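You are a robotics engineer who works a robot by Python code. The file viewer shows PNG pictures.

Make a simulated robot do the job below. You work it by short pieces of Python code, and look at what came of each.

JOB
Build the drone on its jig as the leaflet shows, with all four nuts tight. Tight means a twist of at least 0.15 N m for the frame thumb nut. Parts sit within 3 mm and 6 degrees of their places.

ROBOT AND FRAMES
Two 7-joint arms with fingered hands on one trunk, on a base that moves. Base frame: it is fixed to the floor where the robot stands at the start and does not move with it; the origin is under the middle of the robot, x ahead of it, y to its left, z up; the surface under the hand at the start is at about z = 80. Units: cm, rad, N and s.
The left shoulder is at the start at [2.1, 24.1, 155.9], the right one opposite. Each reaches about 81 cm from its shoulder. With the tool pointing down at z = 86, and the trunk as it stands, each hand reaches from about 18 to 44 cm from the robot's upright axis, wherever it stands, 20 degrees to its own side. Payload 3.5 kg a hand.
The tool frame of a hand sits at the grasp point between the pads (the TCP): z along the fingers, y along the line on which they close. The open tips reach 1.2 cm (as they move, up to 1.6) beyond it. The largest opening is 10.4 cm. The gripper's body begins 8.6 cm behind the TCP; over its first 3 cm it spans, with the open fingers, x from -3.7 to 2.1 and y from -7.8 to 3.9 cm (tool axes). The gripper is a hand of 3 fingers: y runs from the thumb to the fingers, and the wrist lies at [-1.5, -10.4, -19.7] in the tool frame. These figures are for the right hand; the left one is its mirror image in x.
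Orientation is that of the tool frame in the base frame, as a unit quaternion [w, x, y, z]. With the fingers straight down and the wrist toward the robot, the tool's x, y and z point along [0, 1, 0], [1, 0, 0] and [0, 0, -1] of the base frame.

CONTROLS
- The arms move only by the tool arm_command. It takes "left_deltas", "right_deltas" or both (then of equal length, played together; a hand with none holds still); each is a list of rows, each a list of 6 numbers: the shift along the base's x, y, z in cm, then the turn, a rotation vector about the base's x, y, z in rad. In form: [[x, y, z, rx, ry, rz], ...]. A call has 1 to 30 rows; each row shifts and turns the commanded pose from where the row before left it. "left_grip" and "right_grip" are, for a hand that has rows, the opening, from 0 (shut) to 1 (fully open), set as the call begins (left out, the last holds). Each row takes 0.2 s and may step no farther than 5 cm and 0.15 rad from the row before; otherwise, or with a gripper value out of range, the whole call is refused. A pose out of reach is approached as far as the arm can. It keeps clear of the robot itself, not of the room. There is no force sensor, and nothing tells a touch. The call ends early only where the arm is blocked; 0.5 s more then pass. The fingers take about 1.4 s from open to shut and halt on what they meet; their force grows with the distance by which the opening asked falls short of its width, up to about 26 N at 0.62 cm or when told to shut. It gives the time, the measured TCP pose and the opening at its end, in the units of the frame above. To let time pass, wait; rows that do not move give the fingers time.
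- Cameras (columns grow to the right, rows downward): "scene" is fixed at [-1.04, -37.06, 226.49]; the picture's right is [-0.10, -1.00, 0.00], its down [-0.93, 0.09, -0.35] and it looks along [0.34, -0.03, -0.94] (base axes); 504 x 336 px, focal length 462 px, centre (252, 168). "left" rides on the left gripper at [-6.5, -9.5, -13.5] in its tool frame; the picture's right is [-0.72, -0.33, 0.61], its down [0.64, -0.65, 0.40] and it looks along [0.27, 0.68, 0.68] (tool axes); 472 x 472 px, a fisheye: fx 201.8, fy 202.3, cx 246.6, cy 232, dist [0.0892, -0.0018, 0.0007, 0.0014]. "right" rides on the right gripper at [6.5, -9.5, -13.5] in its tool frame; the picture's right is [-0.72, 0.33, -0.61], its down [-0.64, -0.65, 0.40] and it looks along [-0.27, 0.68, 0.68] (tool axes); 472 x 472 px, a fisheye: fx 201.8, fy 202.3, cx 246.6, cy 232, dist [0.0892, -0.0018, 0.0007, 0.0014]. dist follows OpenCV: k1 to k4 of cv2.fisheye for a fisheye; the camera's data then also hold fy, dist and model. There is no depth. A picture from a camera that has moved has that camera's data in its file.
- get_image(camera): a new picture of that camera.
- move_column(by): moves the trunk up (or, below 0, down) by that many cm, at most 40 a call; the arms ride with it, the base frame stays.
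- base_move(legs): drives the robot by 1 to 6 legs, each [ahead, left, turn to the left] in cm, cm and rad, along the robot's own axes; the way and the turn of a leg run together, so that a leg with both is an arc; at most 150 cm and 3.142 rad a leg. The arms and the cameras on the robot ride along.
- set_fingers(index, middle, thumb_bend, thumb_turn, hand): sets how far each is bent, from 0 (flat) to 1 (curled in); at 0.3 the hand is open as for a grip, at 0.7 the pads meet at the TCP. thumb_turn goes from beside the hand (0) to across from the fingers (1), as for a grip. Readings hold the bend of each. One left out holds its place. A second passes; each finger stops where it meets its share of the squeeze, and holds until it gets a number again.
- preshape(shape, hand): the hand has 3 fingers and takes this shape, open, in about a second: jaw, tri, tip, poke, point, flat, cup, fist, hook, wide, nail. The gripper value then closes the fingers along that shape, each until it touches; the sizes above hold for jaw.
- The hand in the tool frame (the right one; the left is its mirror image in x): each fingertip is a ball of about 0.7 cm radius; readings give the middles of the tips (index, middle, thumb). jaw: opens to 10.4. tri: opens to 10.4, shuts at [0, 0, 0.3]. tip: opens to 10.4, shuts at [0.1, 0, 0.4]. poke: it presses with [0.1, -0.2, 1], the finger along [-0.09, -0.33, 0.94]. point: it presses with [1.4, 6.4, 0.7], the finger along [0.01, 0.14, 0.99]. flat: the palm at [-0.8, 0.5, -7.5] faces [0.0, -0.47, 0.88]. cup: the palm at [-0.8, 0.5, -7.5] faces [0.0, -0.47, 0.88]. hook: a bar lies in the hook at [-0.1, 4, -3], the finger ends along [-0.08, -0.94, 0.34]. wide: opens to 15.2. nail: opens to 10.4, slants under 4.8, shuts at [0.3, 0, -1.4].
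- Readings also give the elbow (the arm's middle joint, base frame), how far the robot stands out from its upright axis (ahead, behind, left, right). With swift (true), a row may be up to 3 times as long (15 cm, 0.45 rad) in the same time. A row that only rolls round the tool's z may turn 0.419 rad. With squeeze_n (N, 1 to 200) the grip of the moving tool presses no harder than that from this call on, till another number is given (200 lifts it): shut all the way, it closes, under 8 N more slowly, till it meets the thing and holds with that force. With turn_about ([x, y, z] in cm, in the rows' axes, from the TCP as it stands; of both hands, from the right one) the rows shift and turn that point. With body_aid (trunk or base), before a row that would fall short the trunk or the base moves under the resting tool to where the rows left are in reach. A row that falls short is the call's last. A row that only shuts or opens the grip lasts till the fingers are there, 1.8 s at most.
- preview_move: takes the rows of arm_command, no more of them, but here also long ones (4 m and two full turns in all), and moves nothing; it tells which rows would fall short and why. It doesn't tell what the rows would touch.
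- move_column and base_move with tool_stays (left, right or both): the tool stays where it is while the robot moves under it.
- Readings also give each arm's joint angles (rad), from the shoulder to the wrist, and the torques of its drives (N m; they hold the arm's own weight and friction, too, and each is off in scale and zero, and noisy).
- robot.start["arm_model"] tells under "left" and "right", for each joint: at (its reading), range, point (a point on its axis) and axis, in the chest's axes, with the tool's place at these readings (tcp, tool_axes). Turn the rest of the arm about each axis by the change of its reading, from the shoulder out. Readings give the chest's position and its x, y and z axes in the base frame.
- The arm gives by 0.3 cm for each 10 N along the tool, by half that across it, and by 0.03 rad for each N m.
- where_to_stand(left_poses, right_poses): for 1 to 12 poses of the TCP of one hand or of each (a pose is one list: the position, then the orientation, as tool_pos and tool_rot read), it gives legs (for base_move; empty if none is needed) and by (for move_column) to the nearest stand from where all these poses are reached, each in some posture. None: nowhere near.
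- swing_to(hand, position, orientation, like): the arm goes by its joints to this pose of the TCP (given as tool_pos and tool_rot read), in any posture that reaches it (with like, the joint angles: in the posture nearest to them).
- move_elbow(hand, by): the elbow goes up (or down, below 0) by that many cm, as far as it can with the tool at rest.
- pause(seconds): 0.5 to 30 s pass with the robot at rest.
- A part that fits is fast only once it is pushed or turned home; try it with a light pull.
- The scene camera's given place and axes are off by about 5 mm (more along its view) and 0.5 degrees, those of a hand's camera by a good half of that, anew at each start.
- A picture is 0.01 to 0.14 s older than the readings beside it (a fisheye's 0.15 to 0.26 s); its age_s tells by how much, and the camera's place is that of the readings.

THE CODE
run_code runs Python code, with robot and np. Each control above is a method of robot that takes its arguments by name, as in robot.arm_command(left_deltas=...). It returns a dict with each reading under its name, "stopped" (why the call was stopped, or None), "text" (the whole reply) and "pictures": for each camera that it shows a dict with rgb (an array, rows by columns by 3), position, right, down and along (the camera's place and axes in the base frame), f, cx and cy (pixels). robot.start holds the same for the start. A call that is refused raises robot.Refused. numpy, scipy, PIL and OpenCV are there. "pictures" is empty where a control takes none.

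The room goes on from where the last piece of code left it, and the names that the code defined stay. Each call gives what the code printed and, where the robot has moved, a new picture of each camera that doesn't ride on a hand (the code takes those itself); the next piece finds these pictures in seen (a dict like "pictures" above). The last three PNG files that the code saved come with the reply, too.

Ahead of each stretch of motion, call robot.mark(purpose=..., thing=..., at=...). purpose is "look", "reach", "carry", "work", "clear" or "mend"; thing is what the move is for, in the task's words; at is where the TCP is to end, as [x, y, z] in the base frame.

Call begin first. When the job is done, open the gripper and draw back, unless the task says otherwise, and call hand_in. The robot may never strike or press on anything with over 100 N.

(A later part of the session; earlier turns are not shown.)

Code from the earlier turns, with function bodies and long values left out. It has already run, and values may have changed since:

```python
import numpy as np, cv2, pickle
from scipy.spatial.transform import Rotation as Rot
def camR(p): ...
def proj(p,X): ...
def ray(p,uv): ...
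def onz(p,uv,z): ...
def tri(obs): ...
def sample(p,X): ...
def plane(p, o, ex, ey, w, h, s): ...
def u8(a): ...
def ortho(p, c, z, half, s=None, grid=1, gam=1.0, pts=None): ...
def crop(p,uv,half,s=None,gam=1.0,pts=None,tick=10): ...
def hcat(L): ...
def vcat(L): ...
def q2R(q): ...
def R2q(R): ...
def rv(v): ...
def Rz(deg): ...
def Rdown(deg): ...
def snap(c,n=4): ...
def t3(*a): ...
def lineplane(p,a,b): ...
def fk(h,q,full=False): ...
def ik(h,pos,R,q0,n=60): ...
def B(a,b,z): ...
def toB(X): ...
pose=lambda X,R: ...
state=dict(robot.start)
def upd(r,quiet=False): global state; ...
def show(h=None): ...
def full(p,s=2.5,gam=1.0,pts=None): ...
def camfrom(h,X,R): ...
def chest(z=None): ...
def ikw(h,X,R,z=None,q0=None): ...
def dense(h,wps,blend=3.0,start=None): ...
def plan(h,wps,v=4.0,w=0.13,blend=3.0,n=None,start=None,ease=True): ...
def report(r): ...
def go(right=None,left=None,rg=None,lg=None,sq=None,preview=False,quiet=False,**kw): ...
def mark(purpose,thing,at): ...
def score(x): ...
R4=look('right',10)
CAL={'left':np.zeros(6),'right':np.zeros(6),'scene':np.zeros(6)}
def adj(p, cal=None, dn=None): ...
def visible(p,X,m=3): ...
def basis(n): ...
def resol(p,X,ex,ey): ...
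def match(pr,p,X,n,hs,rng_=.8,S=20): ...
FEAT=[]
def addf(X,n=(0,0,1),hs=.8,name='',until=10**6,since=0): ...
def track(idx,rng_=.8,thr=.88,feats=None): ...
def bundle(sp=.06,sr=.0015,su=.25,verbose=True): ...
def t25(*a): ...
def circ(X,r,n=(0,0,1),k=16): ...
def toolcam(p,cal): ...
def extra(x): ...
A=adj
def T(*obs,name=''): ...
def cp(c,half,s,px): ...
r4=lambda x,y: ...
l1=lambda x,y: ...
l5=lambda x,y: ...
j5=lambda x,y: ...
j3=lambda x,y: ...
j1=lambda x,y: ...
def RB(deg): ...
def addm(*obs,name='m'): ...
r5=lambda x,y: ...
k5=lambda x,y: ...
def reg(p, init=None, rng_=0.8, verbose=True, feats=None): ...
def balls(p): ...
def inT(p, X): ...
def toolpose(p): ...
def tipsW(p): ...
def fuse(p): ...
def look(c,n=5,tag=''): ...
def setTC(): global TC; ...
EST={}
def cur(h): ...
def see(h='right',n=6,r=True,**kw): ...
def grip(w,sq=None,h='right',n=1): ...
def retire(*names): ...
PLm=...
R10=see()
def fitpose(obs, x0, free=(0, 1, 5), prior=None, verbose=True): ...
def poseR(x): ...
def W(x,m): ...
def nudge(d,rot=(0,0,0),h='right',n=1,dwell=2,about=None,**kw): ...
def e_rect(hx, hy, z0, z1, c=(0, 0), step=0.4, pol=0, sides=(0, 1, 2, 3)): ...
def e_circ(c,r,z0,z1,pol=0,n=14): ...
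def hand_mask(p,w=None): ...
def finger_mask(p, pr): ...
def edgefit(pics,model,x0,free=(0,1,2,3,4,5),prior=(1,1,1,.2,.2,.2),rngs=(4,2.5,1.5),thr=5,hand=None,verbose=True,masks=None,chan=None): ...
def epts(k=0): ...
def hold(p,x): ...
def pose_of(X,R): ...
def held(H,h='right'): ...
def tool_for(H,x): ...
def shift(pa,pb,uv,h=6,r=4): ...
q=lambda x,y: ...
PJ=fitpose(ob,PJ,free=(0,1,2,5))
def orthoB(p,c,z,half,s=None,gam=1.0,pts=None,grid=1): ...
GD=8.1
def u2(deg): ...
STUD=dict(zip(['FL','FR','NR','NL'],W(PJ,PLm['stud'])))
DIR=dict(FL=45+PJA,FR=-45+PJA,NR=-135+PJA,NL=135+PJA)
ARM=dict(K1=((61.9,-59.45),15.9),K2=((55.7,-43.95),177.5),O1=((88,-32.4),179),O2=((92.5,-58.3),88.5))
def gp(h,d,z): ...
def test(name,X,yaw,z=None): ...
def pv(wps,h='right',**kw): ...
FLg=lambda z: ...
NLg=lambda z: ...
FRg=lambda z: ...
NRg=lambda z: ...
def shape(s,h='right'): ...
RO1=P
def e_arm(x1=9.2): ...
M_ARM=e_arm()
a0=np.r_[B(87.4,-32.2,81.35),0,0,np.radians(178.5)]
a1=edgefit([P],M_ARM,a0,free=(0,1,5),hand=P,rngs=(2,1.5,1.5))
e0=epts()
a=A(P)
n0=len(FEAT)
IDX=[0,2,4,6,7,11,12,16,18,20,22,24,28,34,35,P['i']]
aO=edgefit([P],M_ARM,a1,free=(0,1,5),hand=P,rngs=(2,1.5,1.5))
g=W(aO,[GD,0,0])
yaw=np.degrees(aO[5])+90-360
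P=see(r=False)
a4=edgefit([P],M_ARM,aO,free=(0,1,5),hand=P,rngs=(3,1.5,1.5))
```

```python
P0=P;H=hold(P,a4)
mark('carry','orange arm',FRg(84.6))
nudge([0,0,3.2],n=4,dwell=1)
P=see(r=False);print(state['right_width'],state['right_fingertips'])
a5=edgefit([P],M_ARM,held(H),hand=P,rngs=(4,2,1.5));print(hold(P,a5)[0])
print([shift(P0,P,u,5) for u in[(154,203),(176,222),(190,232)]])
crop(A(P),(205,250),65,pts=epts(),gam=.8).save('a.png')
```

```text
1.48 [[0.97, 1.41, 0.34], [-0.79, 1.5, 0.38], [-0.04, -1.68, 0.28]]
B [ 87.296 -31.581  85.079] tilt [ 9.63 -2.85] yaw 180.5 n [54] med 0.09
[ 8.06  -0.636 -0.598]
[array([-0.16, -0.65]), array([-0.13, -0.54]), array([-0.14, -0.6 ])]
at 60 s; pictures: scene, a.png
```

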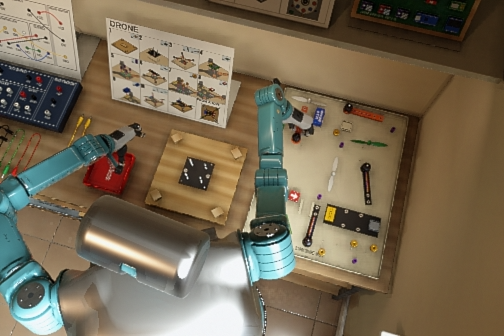

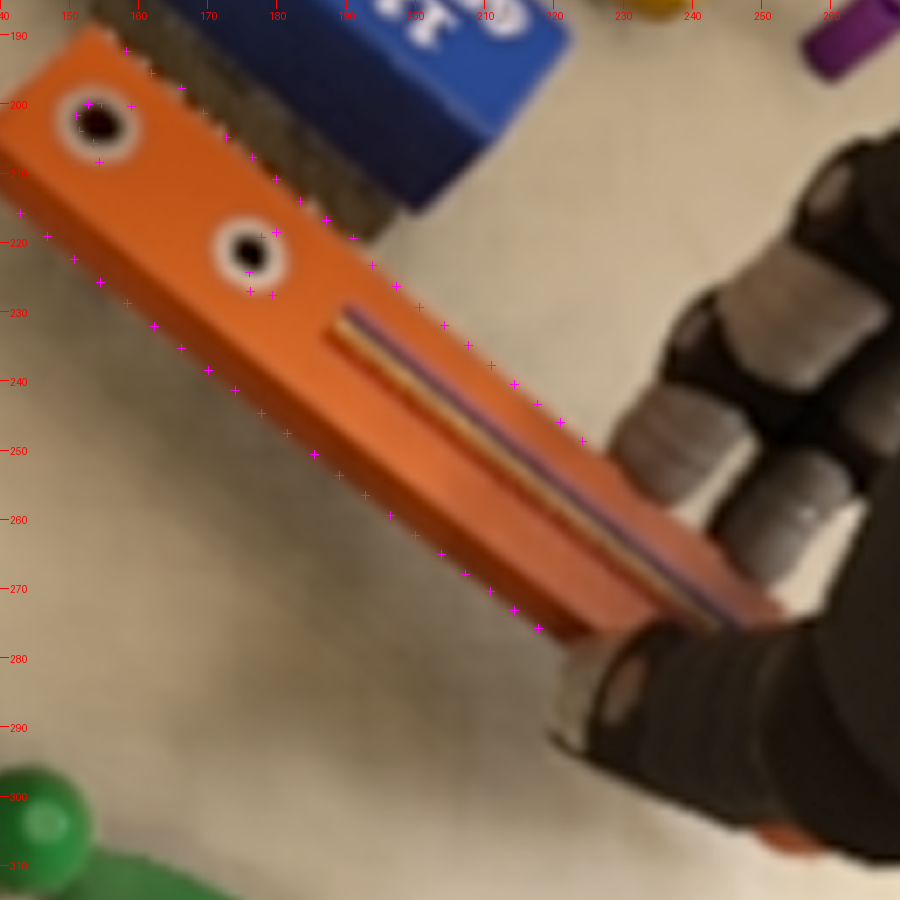

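```python
def e_line(p0,p1,n,pol=0,step=.35):
    p0=np.array(p0,float);p1=np.array(p1,float);k=max(2,int(np.linalg.norm(p1-p0)/step))
    return [(p0+t*(p1-p0),p0+t*(p1-p0),n,pol) for t in np.linspace(0,1,k)]
def e_arm(w=1.0,t=.8,e=.9,x1=9.2,near=None,r1=.28,r2=.22,R1=.51,R2=.47):
    L=e_rect((x1+e)/2,w,-t,0,c=((x1-e)/2,0),sides=(1,2,3),step=.35)
    for c,r,Ro in(((0,0),r1,R1),((2.2,0),r2,R2)):L+=e_circ(c,Ro,0,0,-1,16)+e_circ(c,r,0,0,1,10)
    if near:L+=e_line([-.6,near*w,0],[x1,near*w,0],[0,near,0],-1)
    return L
print((A(P)['position']-a5[:3])@poseR(a4))
for w,t in((1,.8),(.95,.8),(1,.9),(1,1)):
    print(w,t);M=e_arm(w,t,near=-1)
    edgefit([RO1],M,aO,hand=RO1,rngs=(1.5,1.2,1.2));edgefit([P0],M,a4,hand=P0,rngs=(1.5,1.2,1.2));a5=edgefit([P],M,held(H),hand=P,rngs=(2,1.5,1.2))
hcat([crop(A(P0),(180,225),45,gam=.8),crop(A(P),(180,225),45,pts=epts(),gam=.8)]).save('a.png')
```

```text
[ 2.049 -8.481 12.389]
1 0.8
B [ 87.329 -32.328  81.097] tilt [0.02 0.66] yaw 178.2 n [82] med 0.05
B [ 87.646 -32.146  81.336] tilt [0.88 2.07] yaw 177.35 n [89] med 0.07
B [ 87.299 -31.891  84.492] tilt [ 0.58 -3.7 ] yaw 180.8 n [68] med 0.05
0.95 0.8
B [ 87.593 -31.962  81.789] tilt [-1.05  0.97] yaw 178.06 n [93] med 0.06
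B [ 87.529 -31.818  81.808] tilt [-0.24  2.4 ] yaw 177.23 n [79] med 0.05
B [ 87.546 -31.59   84.945] tilt [-0.56 -2.84] yaw 180.2 n [90] med 0.07
1 0.9
B [ 87.373 -32.508  80.76 ] tilt [-2.37  0.45] yaw 178.35 n [86] med 0.04
B [ 87.659 -32.407  80.944] tilt [-1.72  1.95] yaw 177.58 n [89] med 0.07
B [ 87.221 -32.101  84.188] tilt [-1.93 -4.76] yaw 181.28 n [73] med 0.06
1 1
B [ 87.417 -32.658  80.479] tilt [-4.26  0.69] yaw 178.27 n [88] med 0.05
B [ 87.64  -32.649  80.58 ] tilt [-3.97  2.69] yaw 177.24 n [84] med 0.06
B [ 87.263 -32.304  83.888] tilt [-4.29 -5.15] yaw 181.37 n [72] med 0.06
at 60 s; pictures: a.png
```

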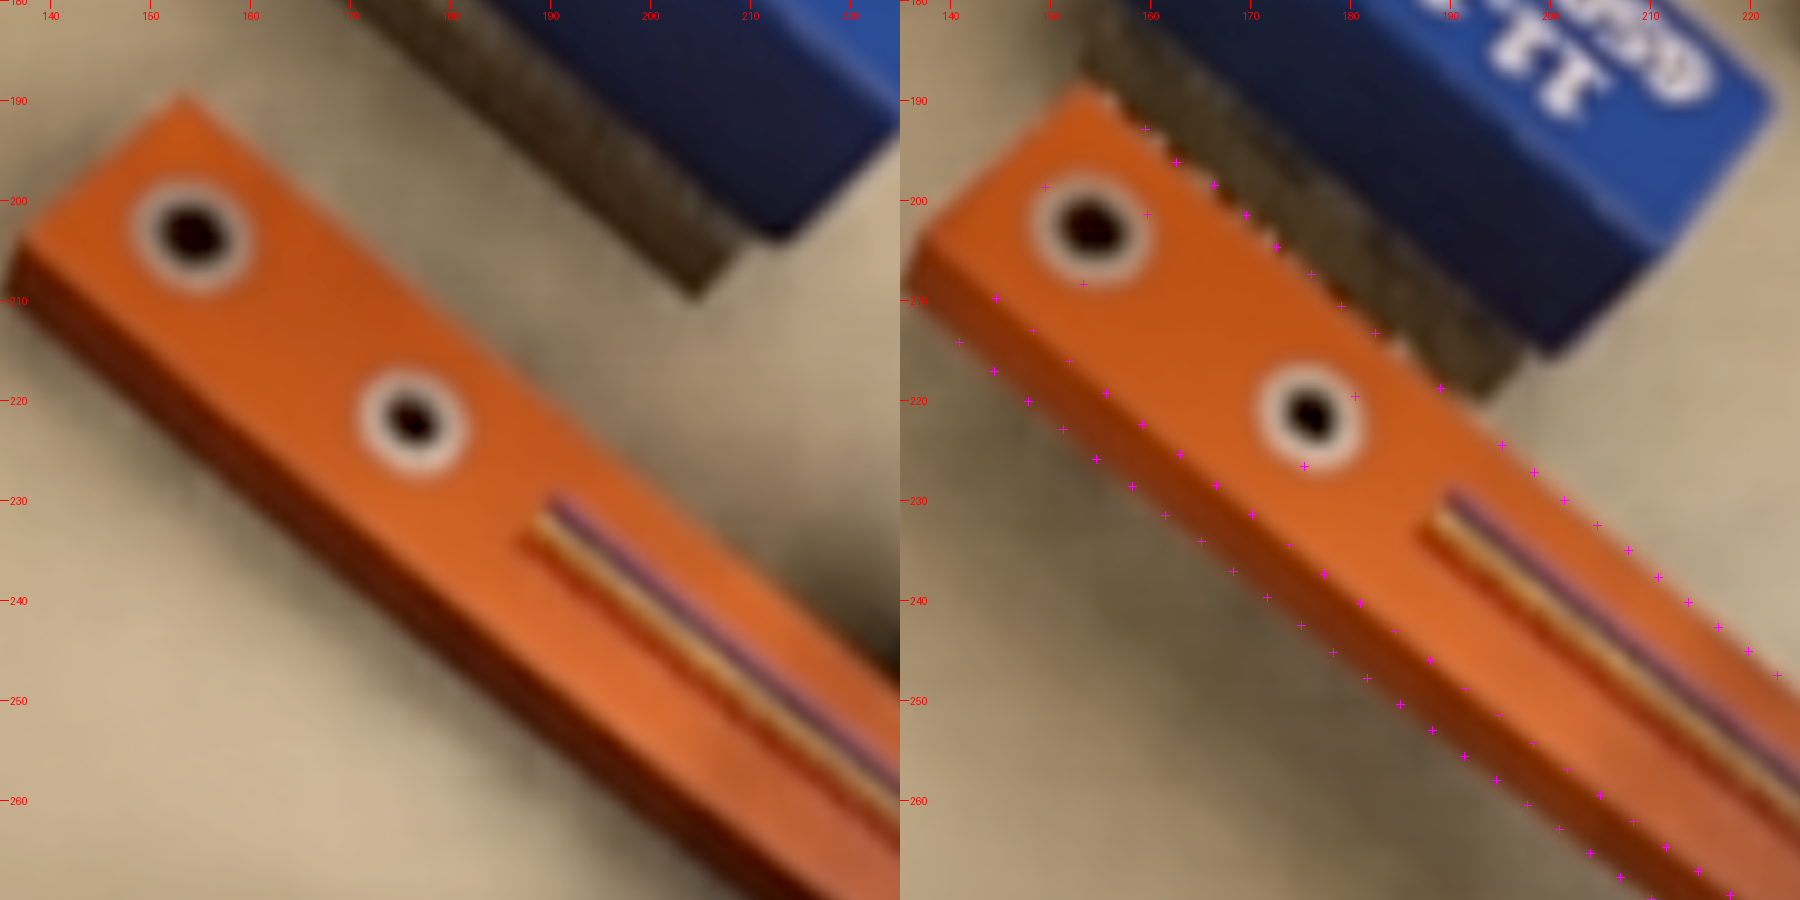

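```python
def ring(p,X,r=.62,rng_=.35,S=40,n=(0,0,1)):
    # centre of a round mark near X, by point symmetry in its plane; gives the pixel
    a=adj(p);ex,ey=basis(n);h=r+rng_+.1;N=int(2*h*S)//2*2+1;h=(N-1)/2/S
    im=plane(a,X-h*ex-h*ey,ex,ey,(N+.01)/S,(N+.01)/S,S).astype(np.float32);k=int(r*S);g=np.hypot(*np.mgrid[-k:k+1,-k:k+1])<=k;c=(N-1)//2;m=int(rng_*S)
    sc=np.full((2*m+1,2*m+1),-1.)
    for j in range(-m,m+1):
        for i in range(-m,m+1):
            Q=im[c+j-k:c+j+k+1,c+i-k:c+i+k+1];u=Q[g]-Q[g].mean(0);v=Q[::-1,::-1][g]-Q[g].mean(0);sc[j+m,i+m]=(u*v).sum()/((u*u).sum()+1e-6)
    j,i=np.unravel_index(sc.argmax(),sc.shape);di=dj=0
    if 0<i<2*m and 0<j<2*m:
        di=.5*(sc[j,i-1]-sc[j,i+1])/(sc[j,i-1]-2*sc[j,i]+sc[j,i+1]);dj=.5*(sc[j-1,i]-sc[j+1,i])/(sc[j-1,i]-2*sc[j,i]+sc[j+1,i])
    ring.score=sc[j,i];return proj(a,X+ex*(i-m+di)/S+ey*(j-m+dj)/S)
def arm_by_rings(p,x,verbose=True):
    ob=[(p,m,ring(p,W(x,m))) for m in([0,0,0],[2.2,0,0])];return fitpose(ob,x,verbose=verbose)
x=held(H);x=arm_by_rings(P,x)
M_ARM=e_arm(.99,.8,near=-1)
x=edgefit([P],M_ARM,x,free=(0,1,5),hand=P,rngs=(1.5,1.2));H=hold(P,x);print(H[0])
def seat(k,z): return np.r_[STUD[k][:2],z,0,0,np.radians(DIR[k])]
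X,R=cur('right');Xg,Rg=tool_for(H,seat('FR',89.55))
print(toB(Xg),np.degrees(Rot.from_matrix(Rg@RB(45).T).as_rotvec()))
go(right=[(X+[0,0,5],Rz(15)@R),(Xg+[0,0,1.6],Rg),(Xg,Rg)],v=3,w=.14,blend=2.5)
P=see();Lp=see('left');print(state['right_width'])
x=held(H);ax=[STUD['FR']+[0,0,z] for z in(0,2,4.8,6.05)]
hcat([crop(A(P),(160,235),55,pts=ax+[W(x,[0,0,0]),W(x,[2.2,0,0])],gam=.8),crop(A(Lp),(385,100),42,pts=ax+[W(x,[0,0,0]),W(x,[2.2,0,0])],gam=.8)]).save('a.png')
```

```text
B [ 87.738 -32.112  84.189] tilt [0.215 0.045] yaw 178.48 res [ 0.1  0.1 -0.1 -0. ]
B [ 87.739 -32.086  84.189] tilt [0.21 0.05] yaw 178.44 n [121] med 0.16
[ 8.518 -0.138  0.289]
[ 64.669 -11.877  89.838] [-0.046  0.128 -0.464]
right B [ 64.936 -12.007  89.93 ] rot/down [ 0.1 -0.3 44.6] w 1.47 elbow [ 43.5 -42.7 101.6] q [0.25, 0.522, -0.344, 2.016, 0.431, -1.311, 0.25]
t 65.0 chest [ 17.1 -13.5 127.6] [8.36, -19.46, 0.132]
reg 39 54 med 0.04 [ 0.     0.061 -0.075] [-0.086  0.02   0.216]
reg 40 41 med 0.03 [-0.019  0.036 -0.02 ] [-0.006 -0.048 -0.037]
1.47
at 65 s; pictures: scene, a.png
```

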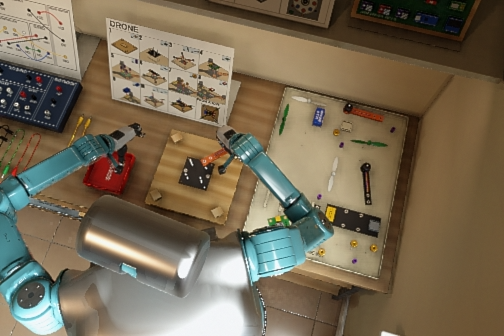

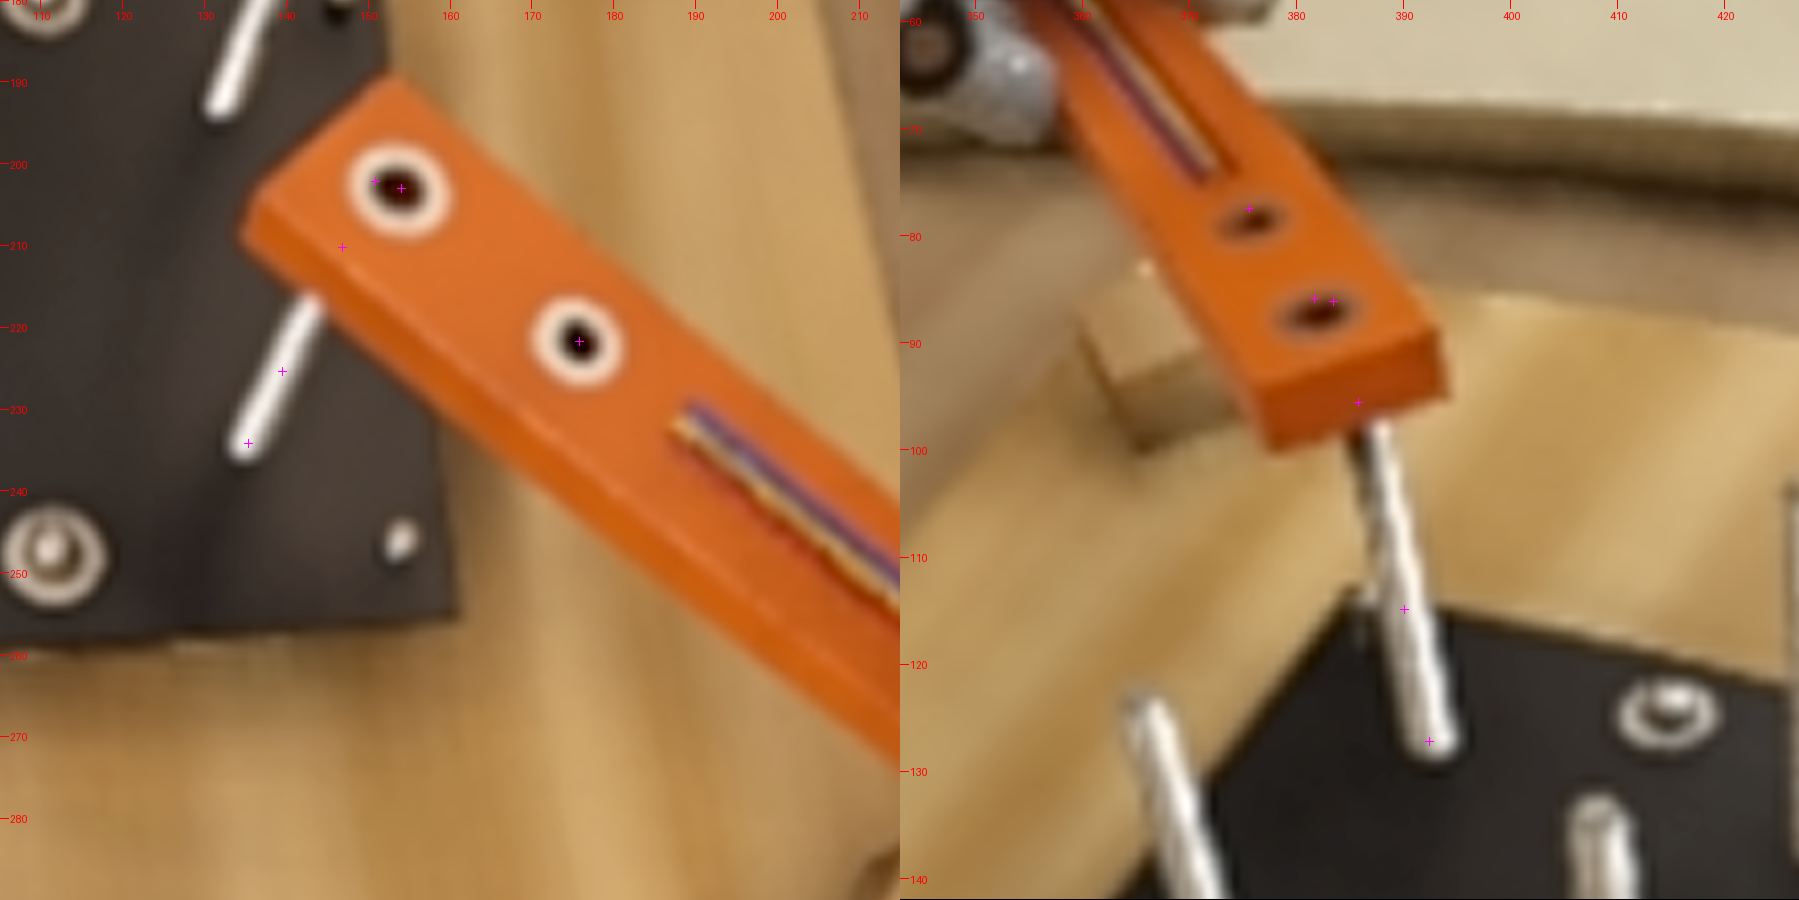

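```python
def holes2(P,Lp,x,ms=([0,0,0],[2.2,0,0]),r=.62):
    out=[]
    for m in ms:
        X=W(x,m);ur=ring(P,X,r);s1=ring.score;ul=ring(Lp,X,r);s2=ring.score;Y,e=tri([(A(P),ur),(A(Lp),ul)]);out.append(Y);print('hole',toB(Y),e,'sym %.2f %.2f'%(s1,s2))
    return out
def armstate(P,Lp,x,k):
    h=holes2(P,Lp,x);d=h[1]-h[0];X,R=toolpose(P);gripP=X+R@(H[0]+H[1]@[H[0][0]*np.sign(-H[1][0,0]),0,0]);e=gripP-h[0]
    print('off stud',toB(h[0]-STUD[k]),'pitch(motor up +): holes %.1f grip %.1f'%(np.degrees(np.arcsin(d[2]/2.2)),np.degrees(np.arcsin(e[2]/np.linalg.norm(e)))),'dir %.1f %.1f want %.1f'%(np.degrees(np.arctan2(*toB(d)[1::-1])),np.degrees(np.arctan2(*toB(e)[1::-1])),DIR[k]));return h
h=armstate(P,Lp,x,'FR')
```

```text
hole [58.835 -5.895 89.384] [array([-0.4,  0.2]), array([-0.3, -0.1])] sym 0.99 0.98
hole [60.407 -7.47  89.403] [array([-0.4,  0.2]), array([-0.3, -0.1])] sym 0.96 0.94
off stud [0.239 0.008 5.898] pitch(motor up +): holes 0.5 grip 1.1 dir -45.1 -45.4 want -45.4
at 65 s; pictures: none, as the robot has not moved
```

```python
x=fitpose([(p,m,proj(A(p),Y)) for p in(P,Lp) for m,Y in zip(([0,0,0],[2.2,0,0]),h)],x,free=(0,1,2),verbose=False);H=hold(P,x);print(H[0])
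nudge(B(-0.23,0,-0.15))
P=see();Lp=see('left');x=held(H);h=armstate(P,Lp,x,'FR')
```

```text
[ 8.557 -0.1    0.419]
reg 41 54 med 0.03 [0.071 0.038 0.064] [-0.028  0.032 -0.028]
reg 42 41 med 0.03 [-0.027  0.04  -0.017] [-0.011 -0.05  -0.04 ]
hole [58.645 -5.923 89.346] [array([-0.6,  0.2]), array([-0.4, -0.1])] sym 0.97 0.92
hole [60.227 -7.493 89.355] [array([-0.4,  0.2]), array([-0.3, -0.1])] sym 0.98 0.98
off stud [ 0.049 -0.02   5.86 ] pitch(motor up +): holes 0.2 grip 0.1 dir -44.8 -45.2 want -45.4
at 66 s; pictures: scene
```

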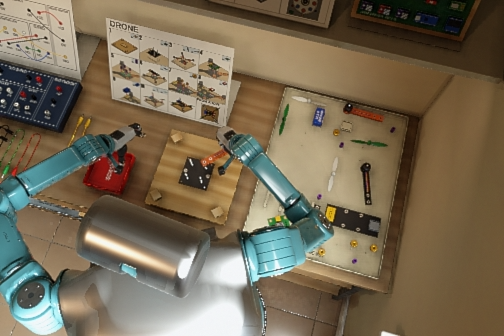

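```python
P0=P
nudge(B(-0.03,0.01,-1.2),n=4)
P=see();Lp=see('left');x=held(H);h=armstate(P,Lp,x,'FR')
print([shift(P0,P,u,5) for u in[(154,203),(176,222),(190,232)]])
hcat([crop(A(P),(160,225),45,gam=.8),crop(A(Lp),(385,100),42,gam=.8)]).save('a.png')
```

```text
reg 43 55 med 0.04 [ 0.001 -0.066 -0.009] [-0.01  -0.02  -0.017]
reg 44 41 med 0.03 [-0.024  0.04  -0.02 ] [-0.009 -0.047 -0.039]
hole [58.648 -5.81  88.23 ] [array([-0.,  0.]), array([-0., -0.])] sym 0.89 0.21
hole [60.183 -7.396 88.214] [array([-0.5,  0.2]), array([-0.3, -0.1])] sym 0.98 0.98
off stud [0.052 0.093 4.744] pitch(motor up +): holes -0.4 grip 0.1 dir -45.9 -45.6 want -45.4
[array([-0.07, -0.06]), array([-0.03,  0.03]), array([-0.03,  0.01])]
at 67 s; pictures: scene, a.png
```

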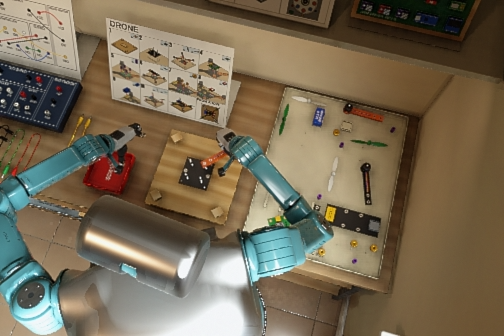

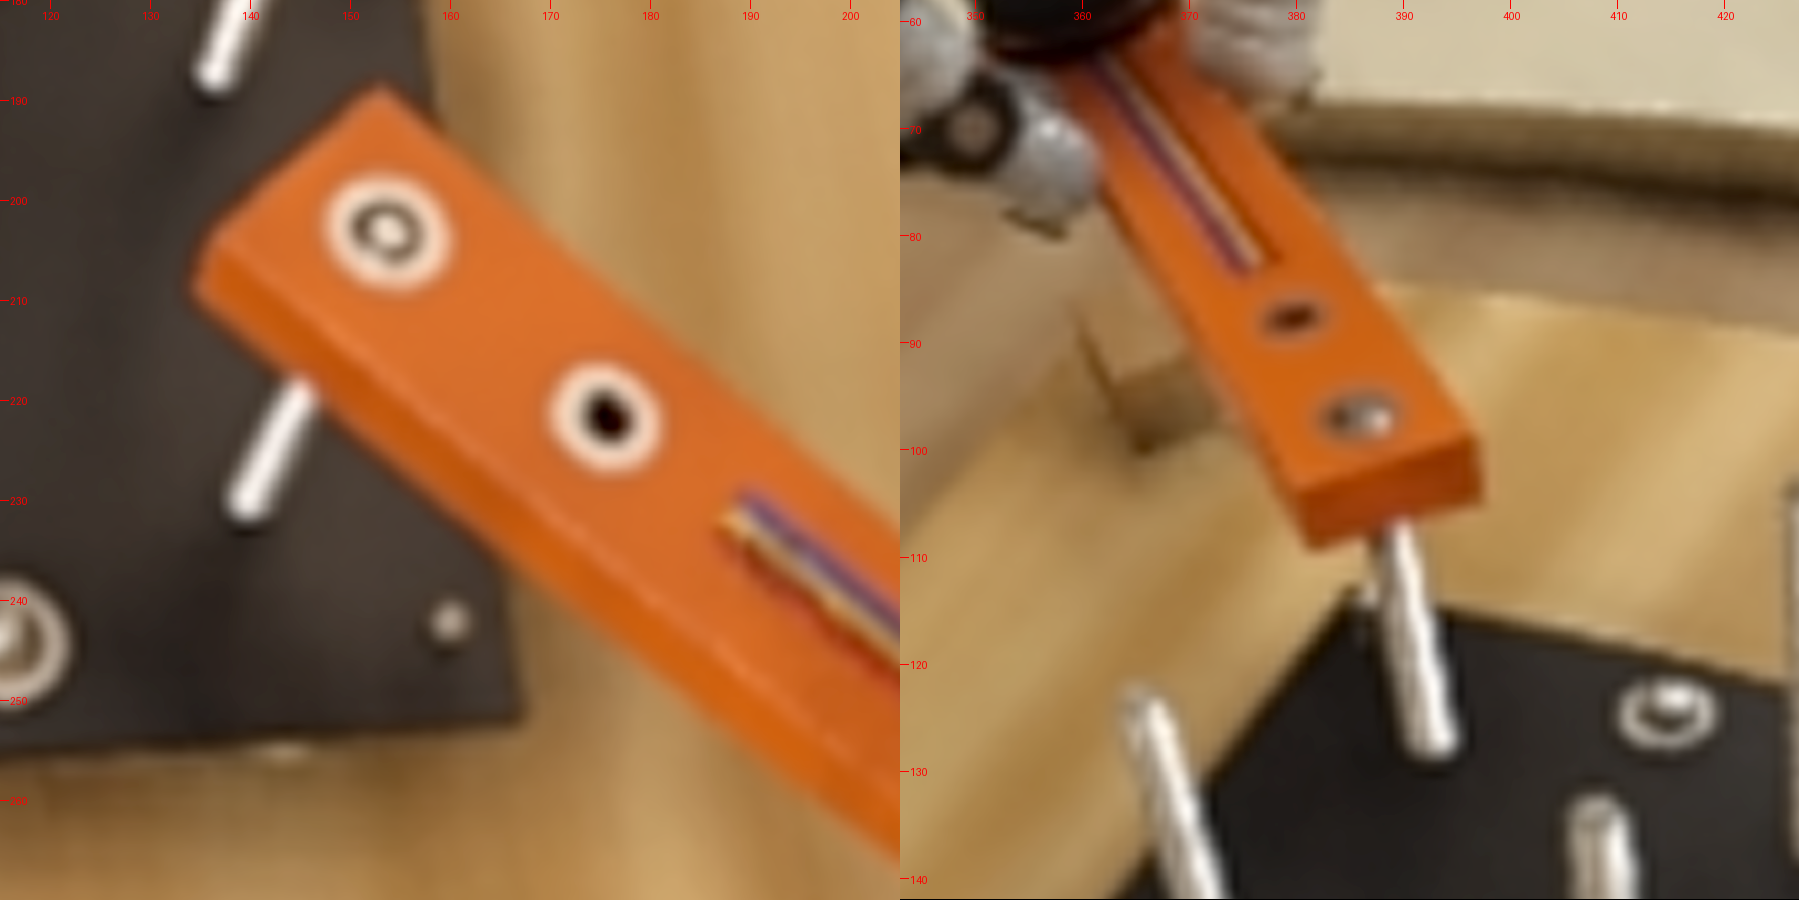

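```python
nudge(B(-0.01,-0.02,-2.9),n=6)
P=see();Lp=see('left');x=held(H)
print([shift(P0,P,u,5) for u in[(176,222),(190,232)]])
PIN=dict(zip(['FL','FR','NR','NL'],W(PJ,PLm['pin']*[1,1,0])))
h2=holes2(P,Lp,x,ms=([2.2,0,0],))[0];print('off pin',toB(h2-PIN['FR']),'stud',toB(x[:3]-STUD['FR']))
hcat([crop(A(P),(160,225),45,gam=.8),crop(A(Lp),(385,110),42,gam=.8)]).save('a.png')
```

```text
reg 45 54 med 0.04 [ 0.092 -0.031 -0.017] [-0.045  0.017 -0.042]
reg 46 41 med 0.02 [-0.019  0.043 -0.031] [-0.012 -0.055 -0.045]
[array([-0.08,  0.05]), array([-0.02, -0.  ])]
hole [60.098 -7.338 85.297] [array([-0.5,  0.2]), array([-0.3, -0.1])] sym 0.97 -0.01
off pin [-0.047  0.135  1.811] stud [-0.054  0.125  1.833]
at 69 s; pictures: scene, a.png
```

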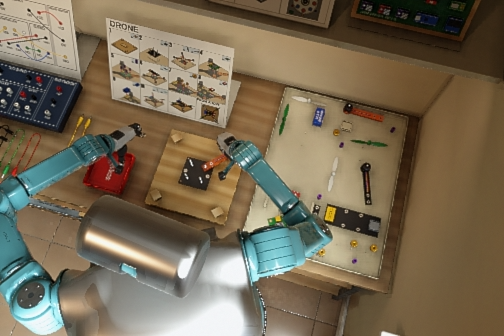

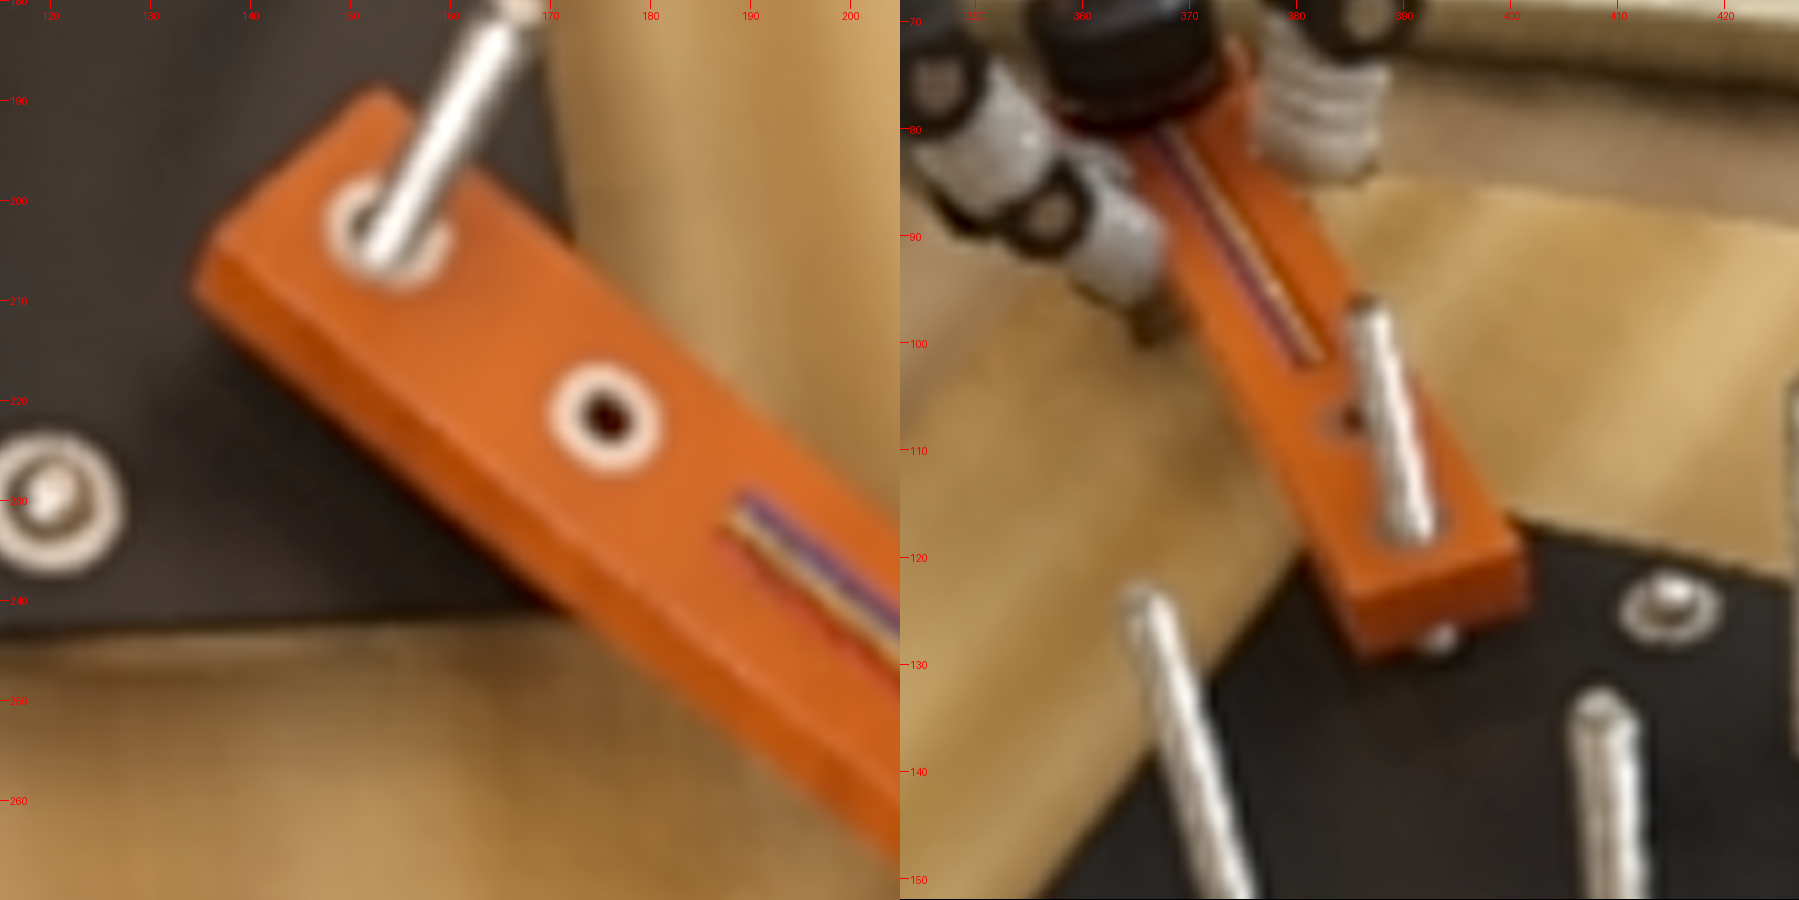

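```python
nudge(B(0.03,-0.08,-1.08),n=3)
P=see();Lp=see('left');x=held(H)
print([shift(P0,P,u,5) for u in[(176,222),(190,232)]],toB(x[:3]-STUD['FR']))
hcat([crop(A(P),(160,225),45,gam=.8),crop(A(Lp),(385,110),42,gam=.8)]).save('a.png')
```

```text
reg 47 55 med 0.04 [ 0.072  0.076 -0.028] [-0.059  0.007  0.004]
reg 48 41 med 0.03 [-0.023  0.043 -0.021] [-0.027 -0.081 -0.054]
[array([ 0.31, -0.79]), array([ 0.55, -0.55])] [0.065 0.058 0.803]
at 70 s; pictures: scene, a.png
```

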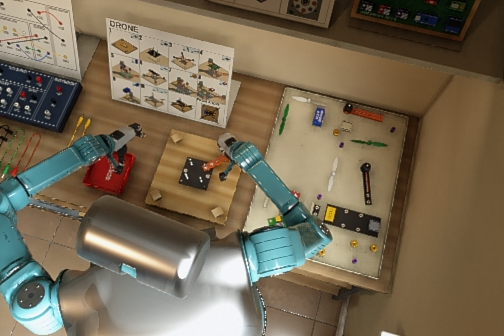

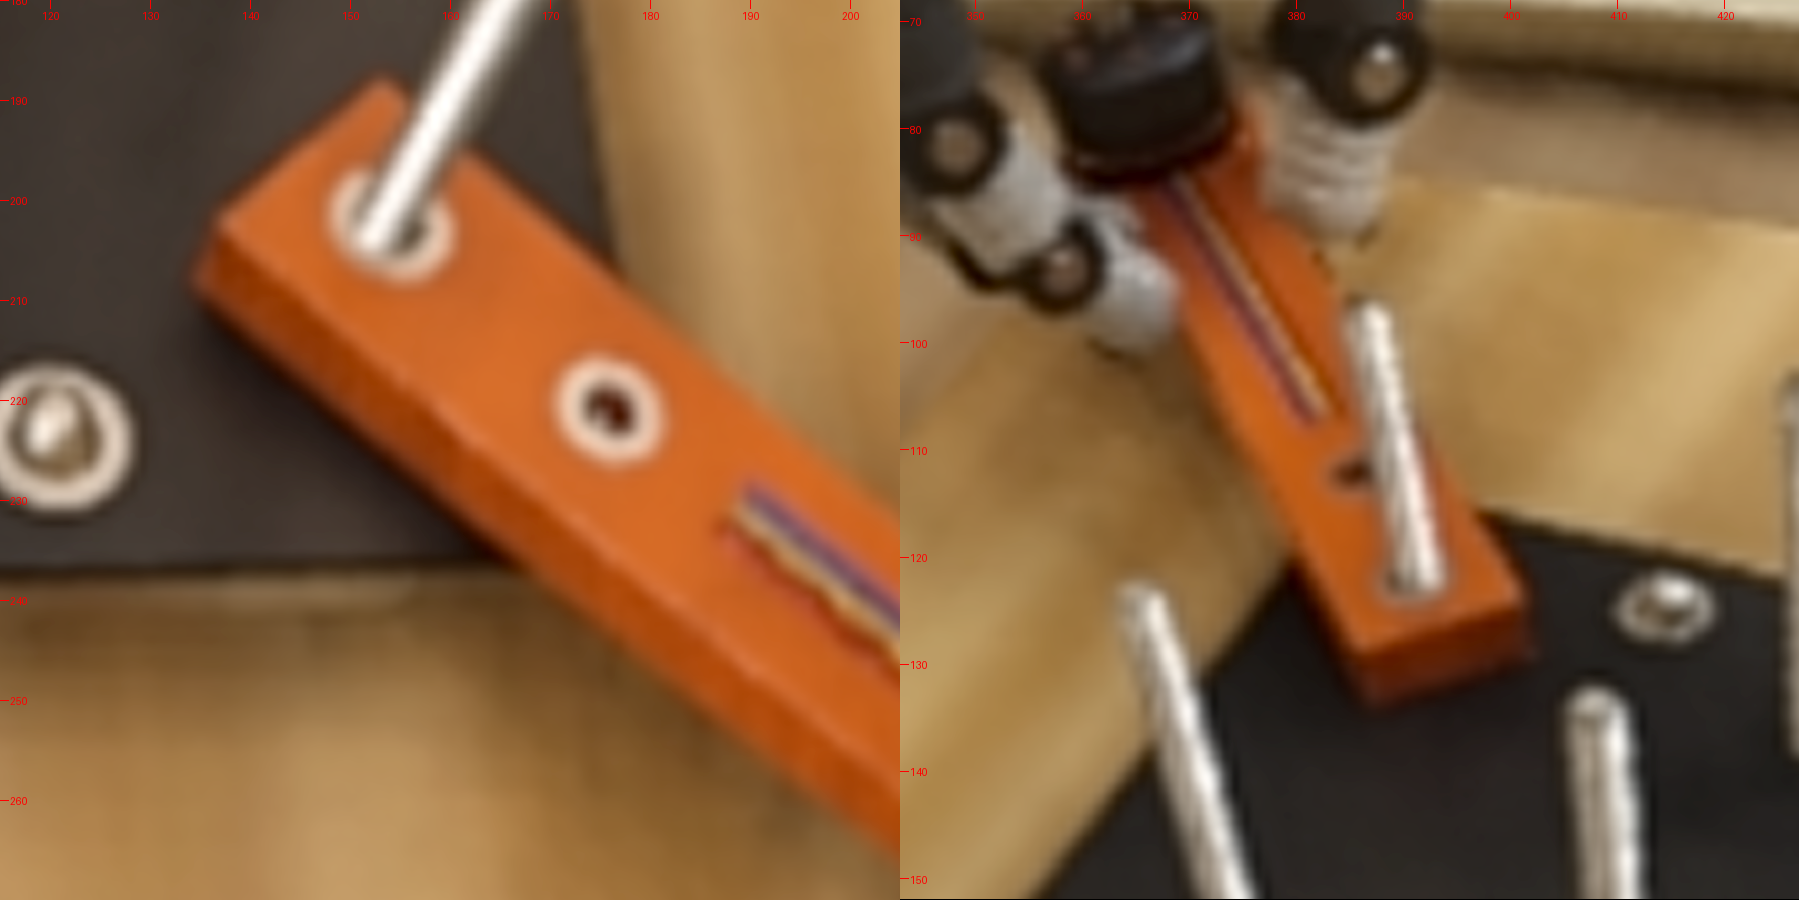

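```python
X,R=cur('right');mark('clear','orange arm',X+[0,0,5])
grip(3.6)
go(right=[(X+[0,0,6],R)],v=2.5)
P=see();Lp=see('left')
s=seat('FR',PJ[2]+.8);h2=holes2(P,Lp,s,ms=([2.2,0,0],))
box=lambda s:[W(s,[x,y,z]) for x in(-.9,) for y in(-1,1) for z in(0,-.8)]+[W(s,[2.2,0,0]),W(s,[11.1,0,0])]
hcat([crop(A(P),(170,275),65,gam=.8,pts=box(s)),crop(A(Lp),(380,100),42,gam=.8,pts=box(s))]).save('a.png')
```

```text
width 3.41 [[0.92, 2.52, 0.39], [-0.88, 2.47, 0.35], [0.03, -2.58, 0.33]] [0.56, 0.56, 0.57, 1.0] t 71.2
right B [ 64.614 -12.173  90.72 ] rot/down [-0.  -0.4 44.5] w 3.43 elbow [ 43.7 -42.8 101.9] q [0.251, 0.531, -0.339, 2.047, 0.436, -1.339, 0.262]
t 72.7 chest [ 17.1 -13.5 127.6] [8.36, -19.46, 0.132]
reg 49 54 med 0.03 [ 0.072  0.085 -0.018] [ 0.029  0.019 -0.004]
reg 50 41 med 0.03 [-0.011  0.043 -0.031] [-0.008 -0.054 -0.037]
hole [60.191 -7.431 84.425] [array([-0.3,  0.1]), array([-0.2, -0.1])] sym 0.93 0.06
at 73 s; pictures: scene, a.png
```

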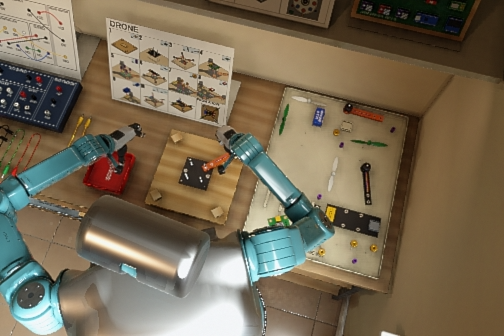

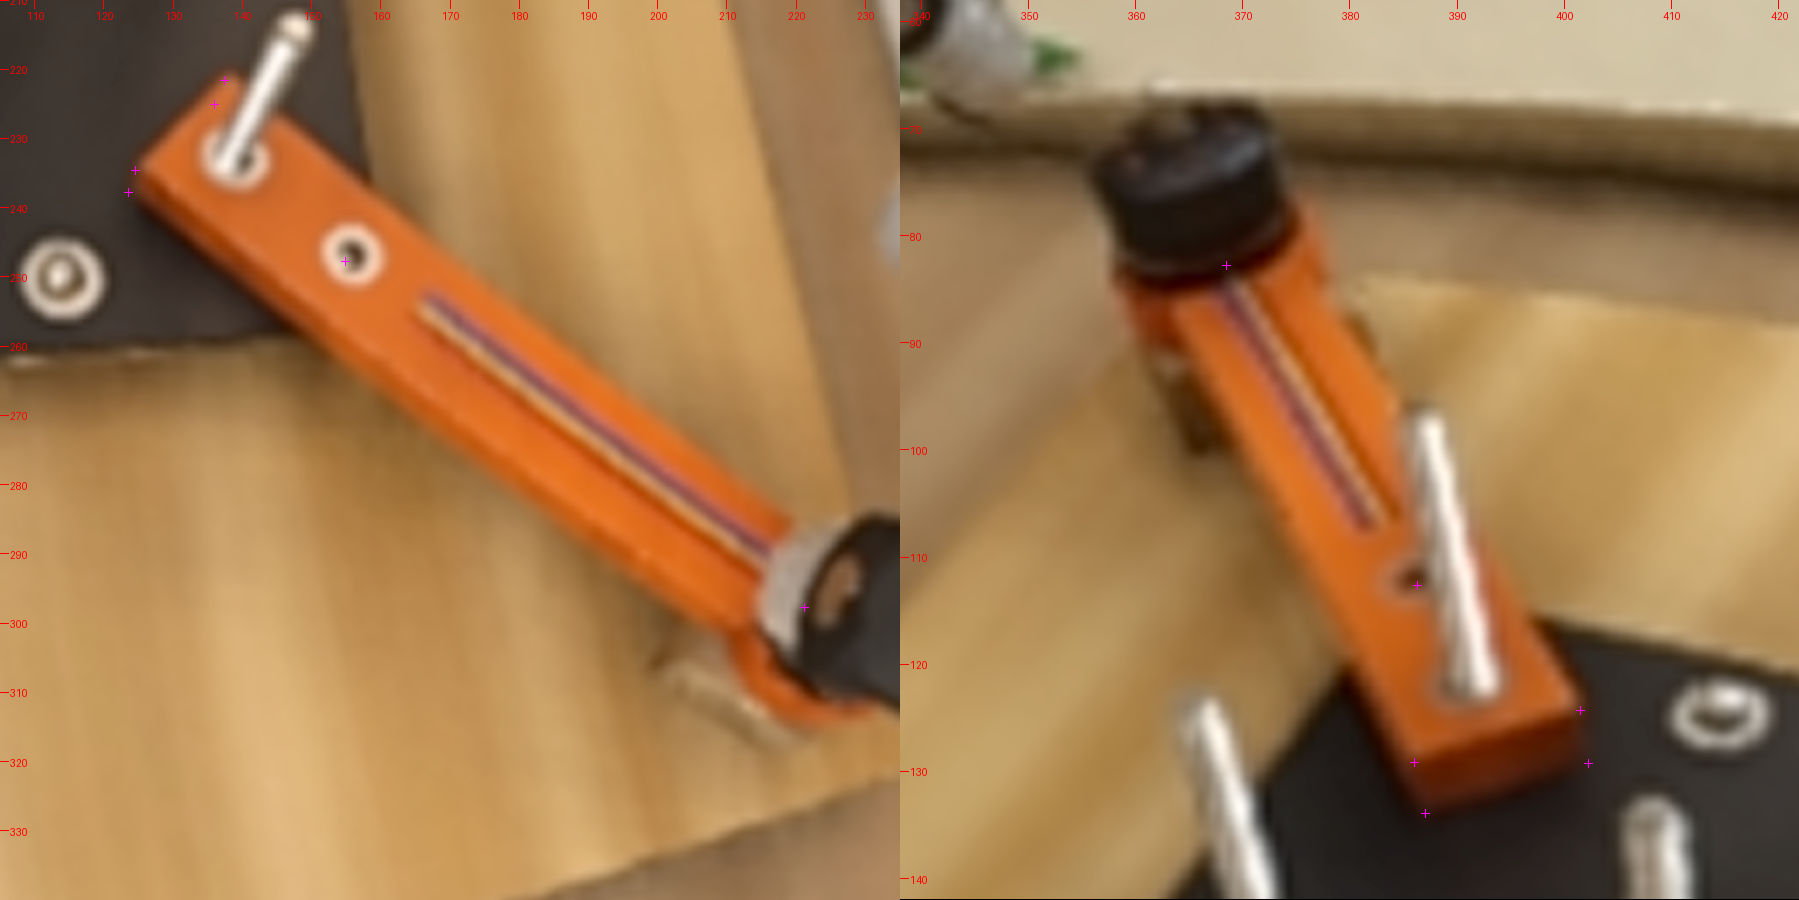

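```python
PJ[2]=83.57;STUD=dict(zip(['FL','FR','NR','NL'],W(PJ,PLm['stud'])));PIN=dict(zip(['FL','FR','NR','NL'],W(PJ,PLm['pin']*[1,1,0])));STOP=88.28
GD=8.3
for nm,L in dict(K2m=[(gp(*ARM['K2'],z),-92) for z in(81.5,90)],FL135=[(FLg(z),135) for z in(84.6,90)],both=[(gp(*ARM['K2'],z),-92) for z in(81.5,90)]+[(FLg(z),135) for z in(84.6,90)],O2=[(gp(*ARM['O2'],z),-1) for z in(81.5,90)],K1=[(gp(*ARM['K1'],z),-74) for z in(81.5,90)]+[(NLg(z),45) for z in(84.6,90)]).items():
    print(nm,robot.where_to_stand(right_poses=[pose(X,RB(y)) for X,y in L])['text'].replace('\n',' '))
g=gp(*ARM['K1'],85.5)
pv([(g+[0,0,4.5],RB(-68)),(g,RB(-74)),(g-[0,0,4],RB(-74)),(g+[0,0,5],RB(-70)),(NLg(91),RB(45)),(NLg(84.6),RB(45))])
```

```text
K2m legs: [] by: 0.0
FL135 legs: [] by: -30.0
both legs: [[7.5, 22.5, 0.0]] by: -10.0
O2 legs: [[-15.0, -22.5, 0.0], [0.0, 0.0, 0.262]] by: -20.0
K1 legs: [] by: 0.0
every row is in reach
at 73 s; pictures: scene
```

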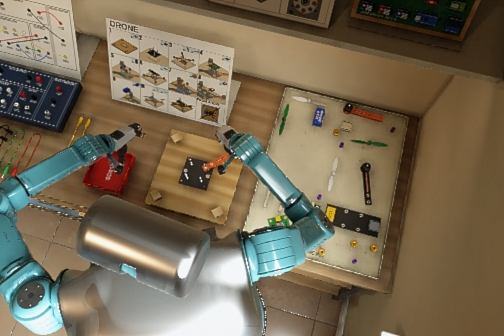

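```python
mark('reach','black arm',gp(*ARM['K1'],81.5))
go(right=[(g+[0,0,4.5],RB(-68)),(g,RB(-74))],w=.14)
P=see(r=False)
x=np.r_[B(61.9,-59.55,81.28),0,0,np.radians(14)];x=arm_by_rings(P,x);x=arm_by_rings(P,x);print(ring.score)
full(A(P),gam=.7,pts=[W(x,[0,0,0]),W(x,[2.2,0,0]),W(x,[11.1,0,0])]).save('a.png');orthoB(P,(68,-58),81.28,9,gam=.6).save('b.png')
```

```text
right B [ 69.769 -57.217  85.57 ] rot/down [ -0.1   0.1 -74.3] w 3.43 elbow [ 38.1 -46.9 101.7] q [-0.01, 0.49, 0.552, 1.63, -0.15, -1.613, 1.248]
t 76.8 chest [ 17.  -13.4 127.8] [8.36, -19.46, 0.132]
B [ 61.782 -59.29   81.28 ] tilt [0. 0.] yaw 6.7 res [ 0.5  0.2 -0.4 -0.2]
B [ 61.771 -59.298  81.28 ] tilt [0. 0.] yaw 6.74 res [ 0.4  0.1 -0.3 -0.1]
-0.23358969390392303
at 77 s; pictures: scene, a.png, b.png
```

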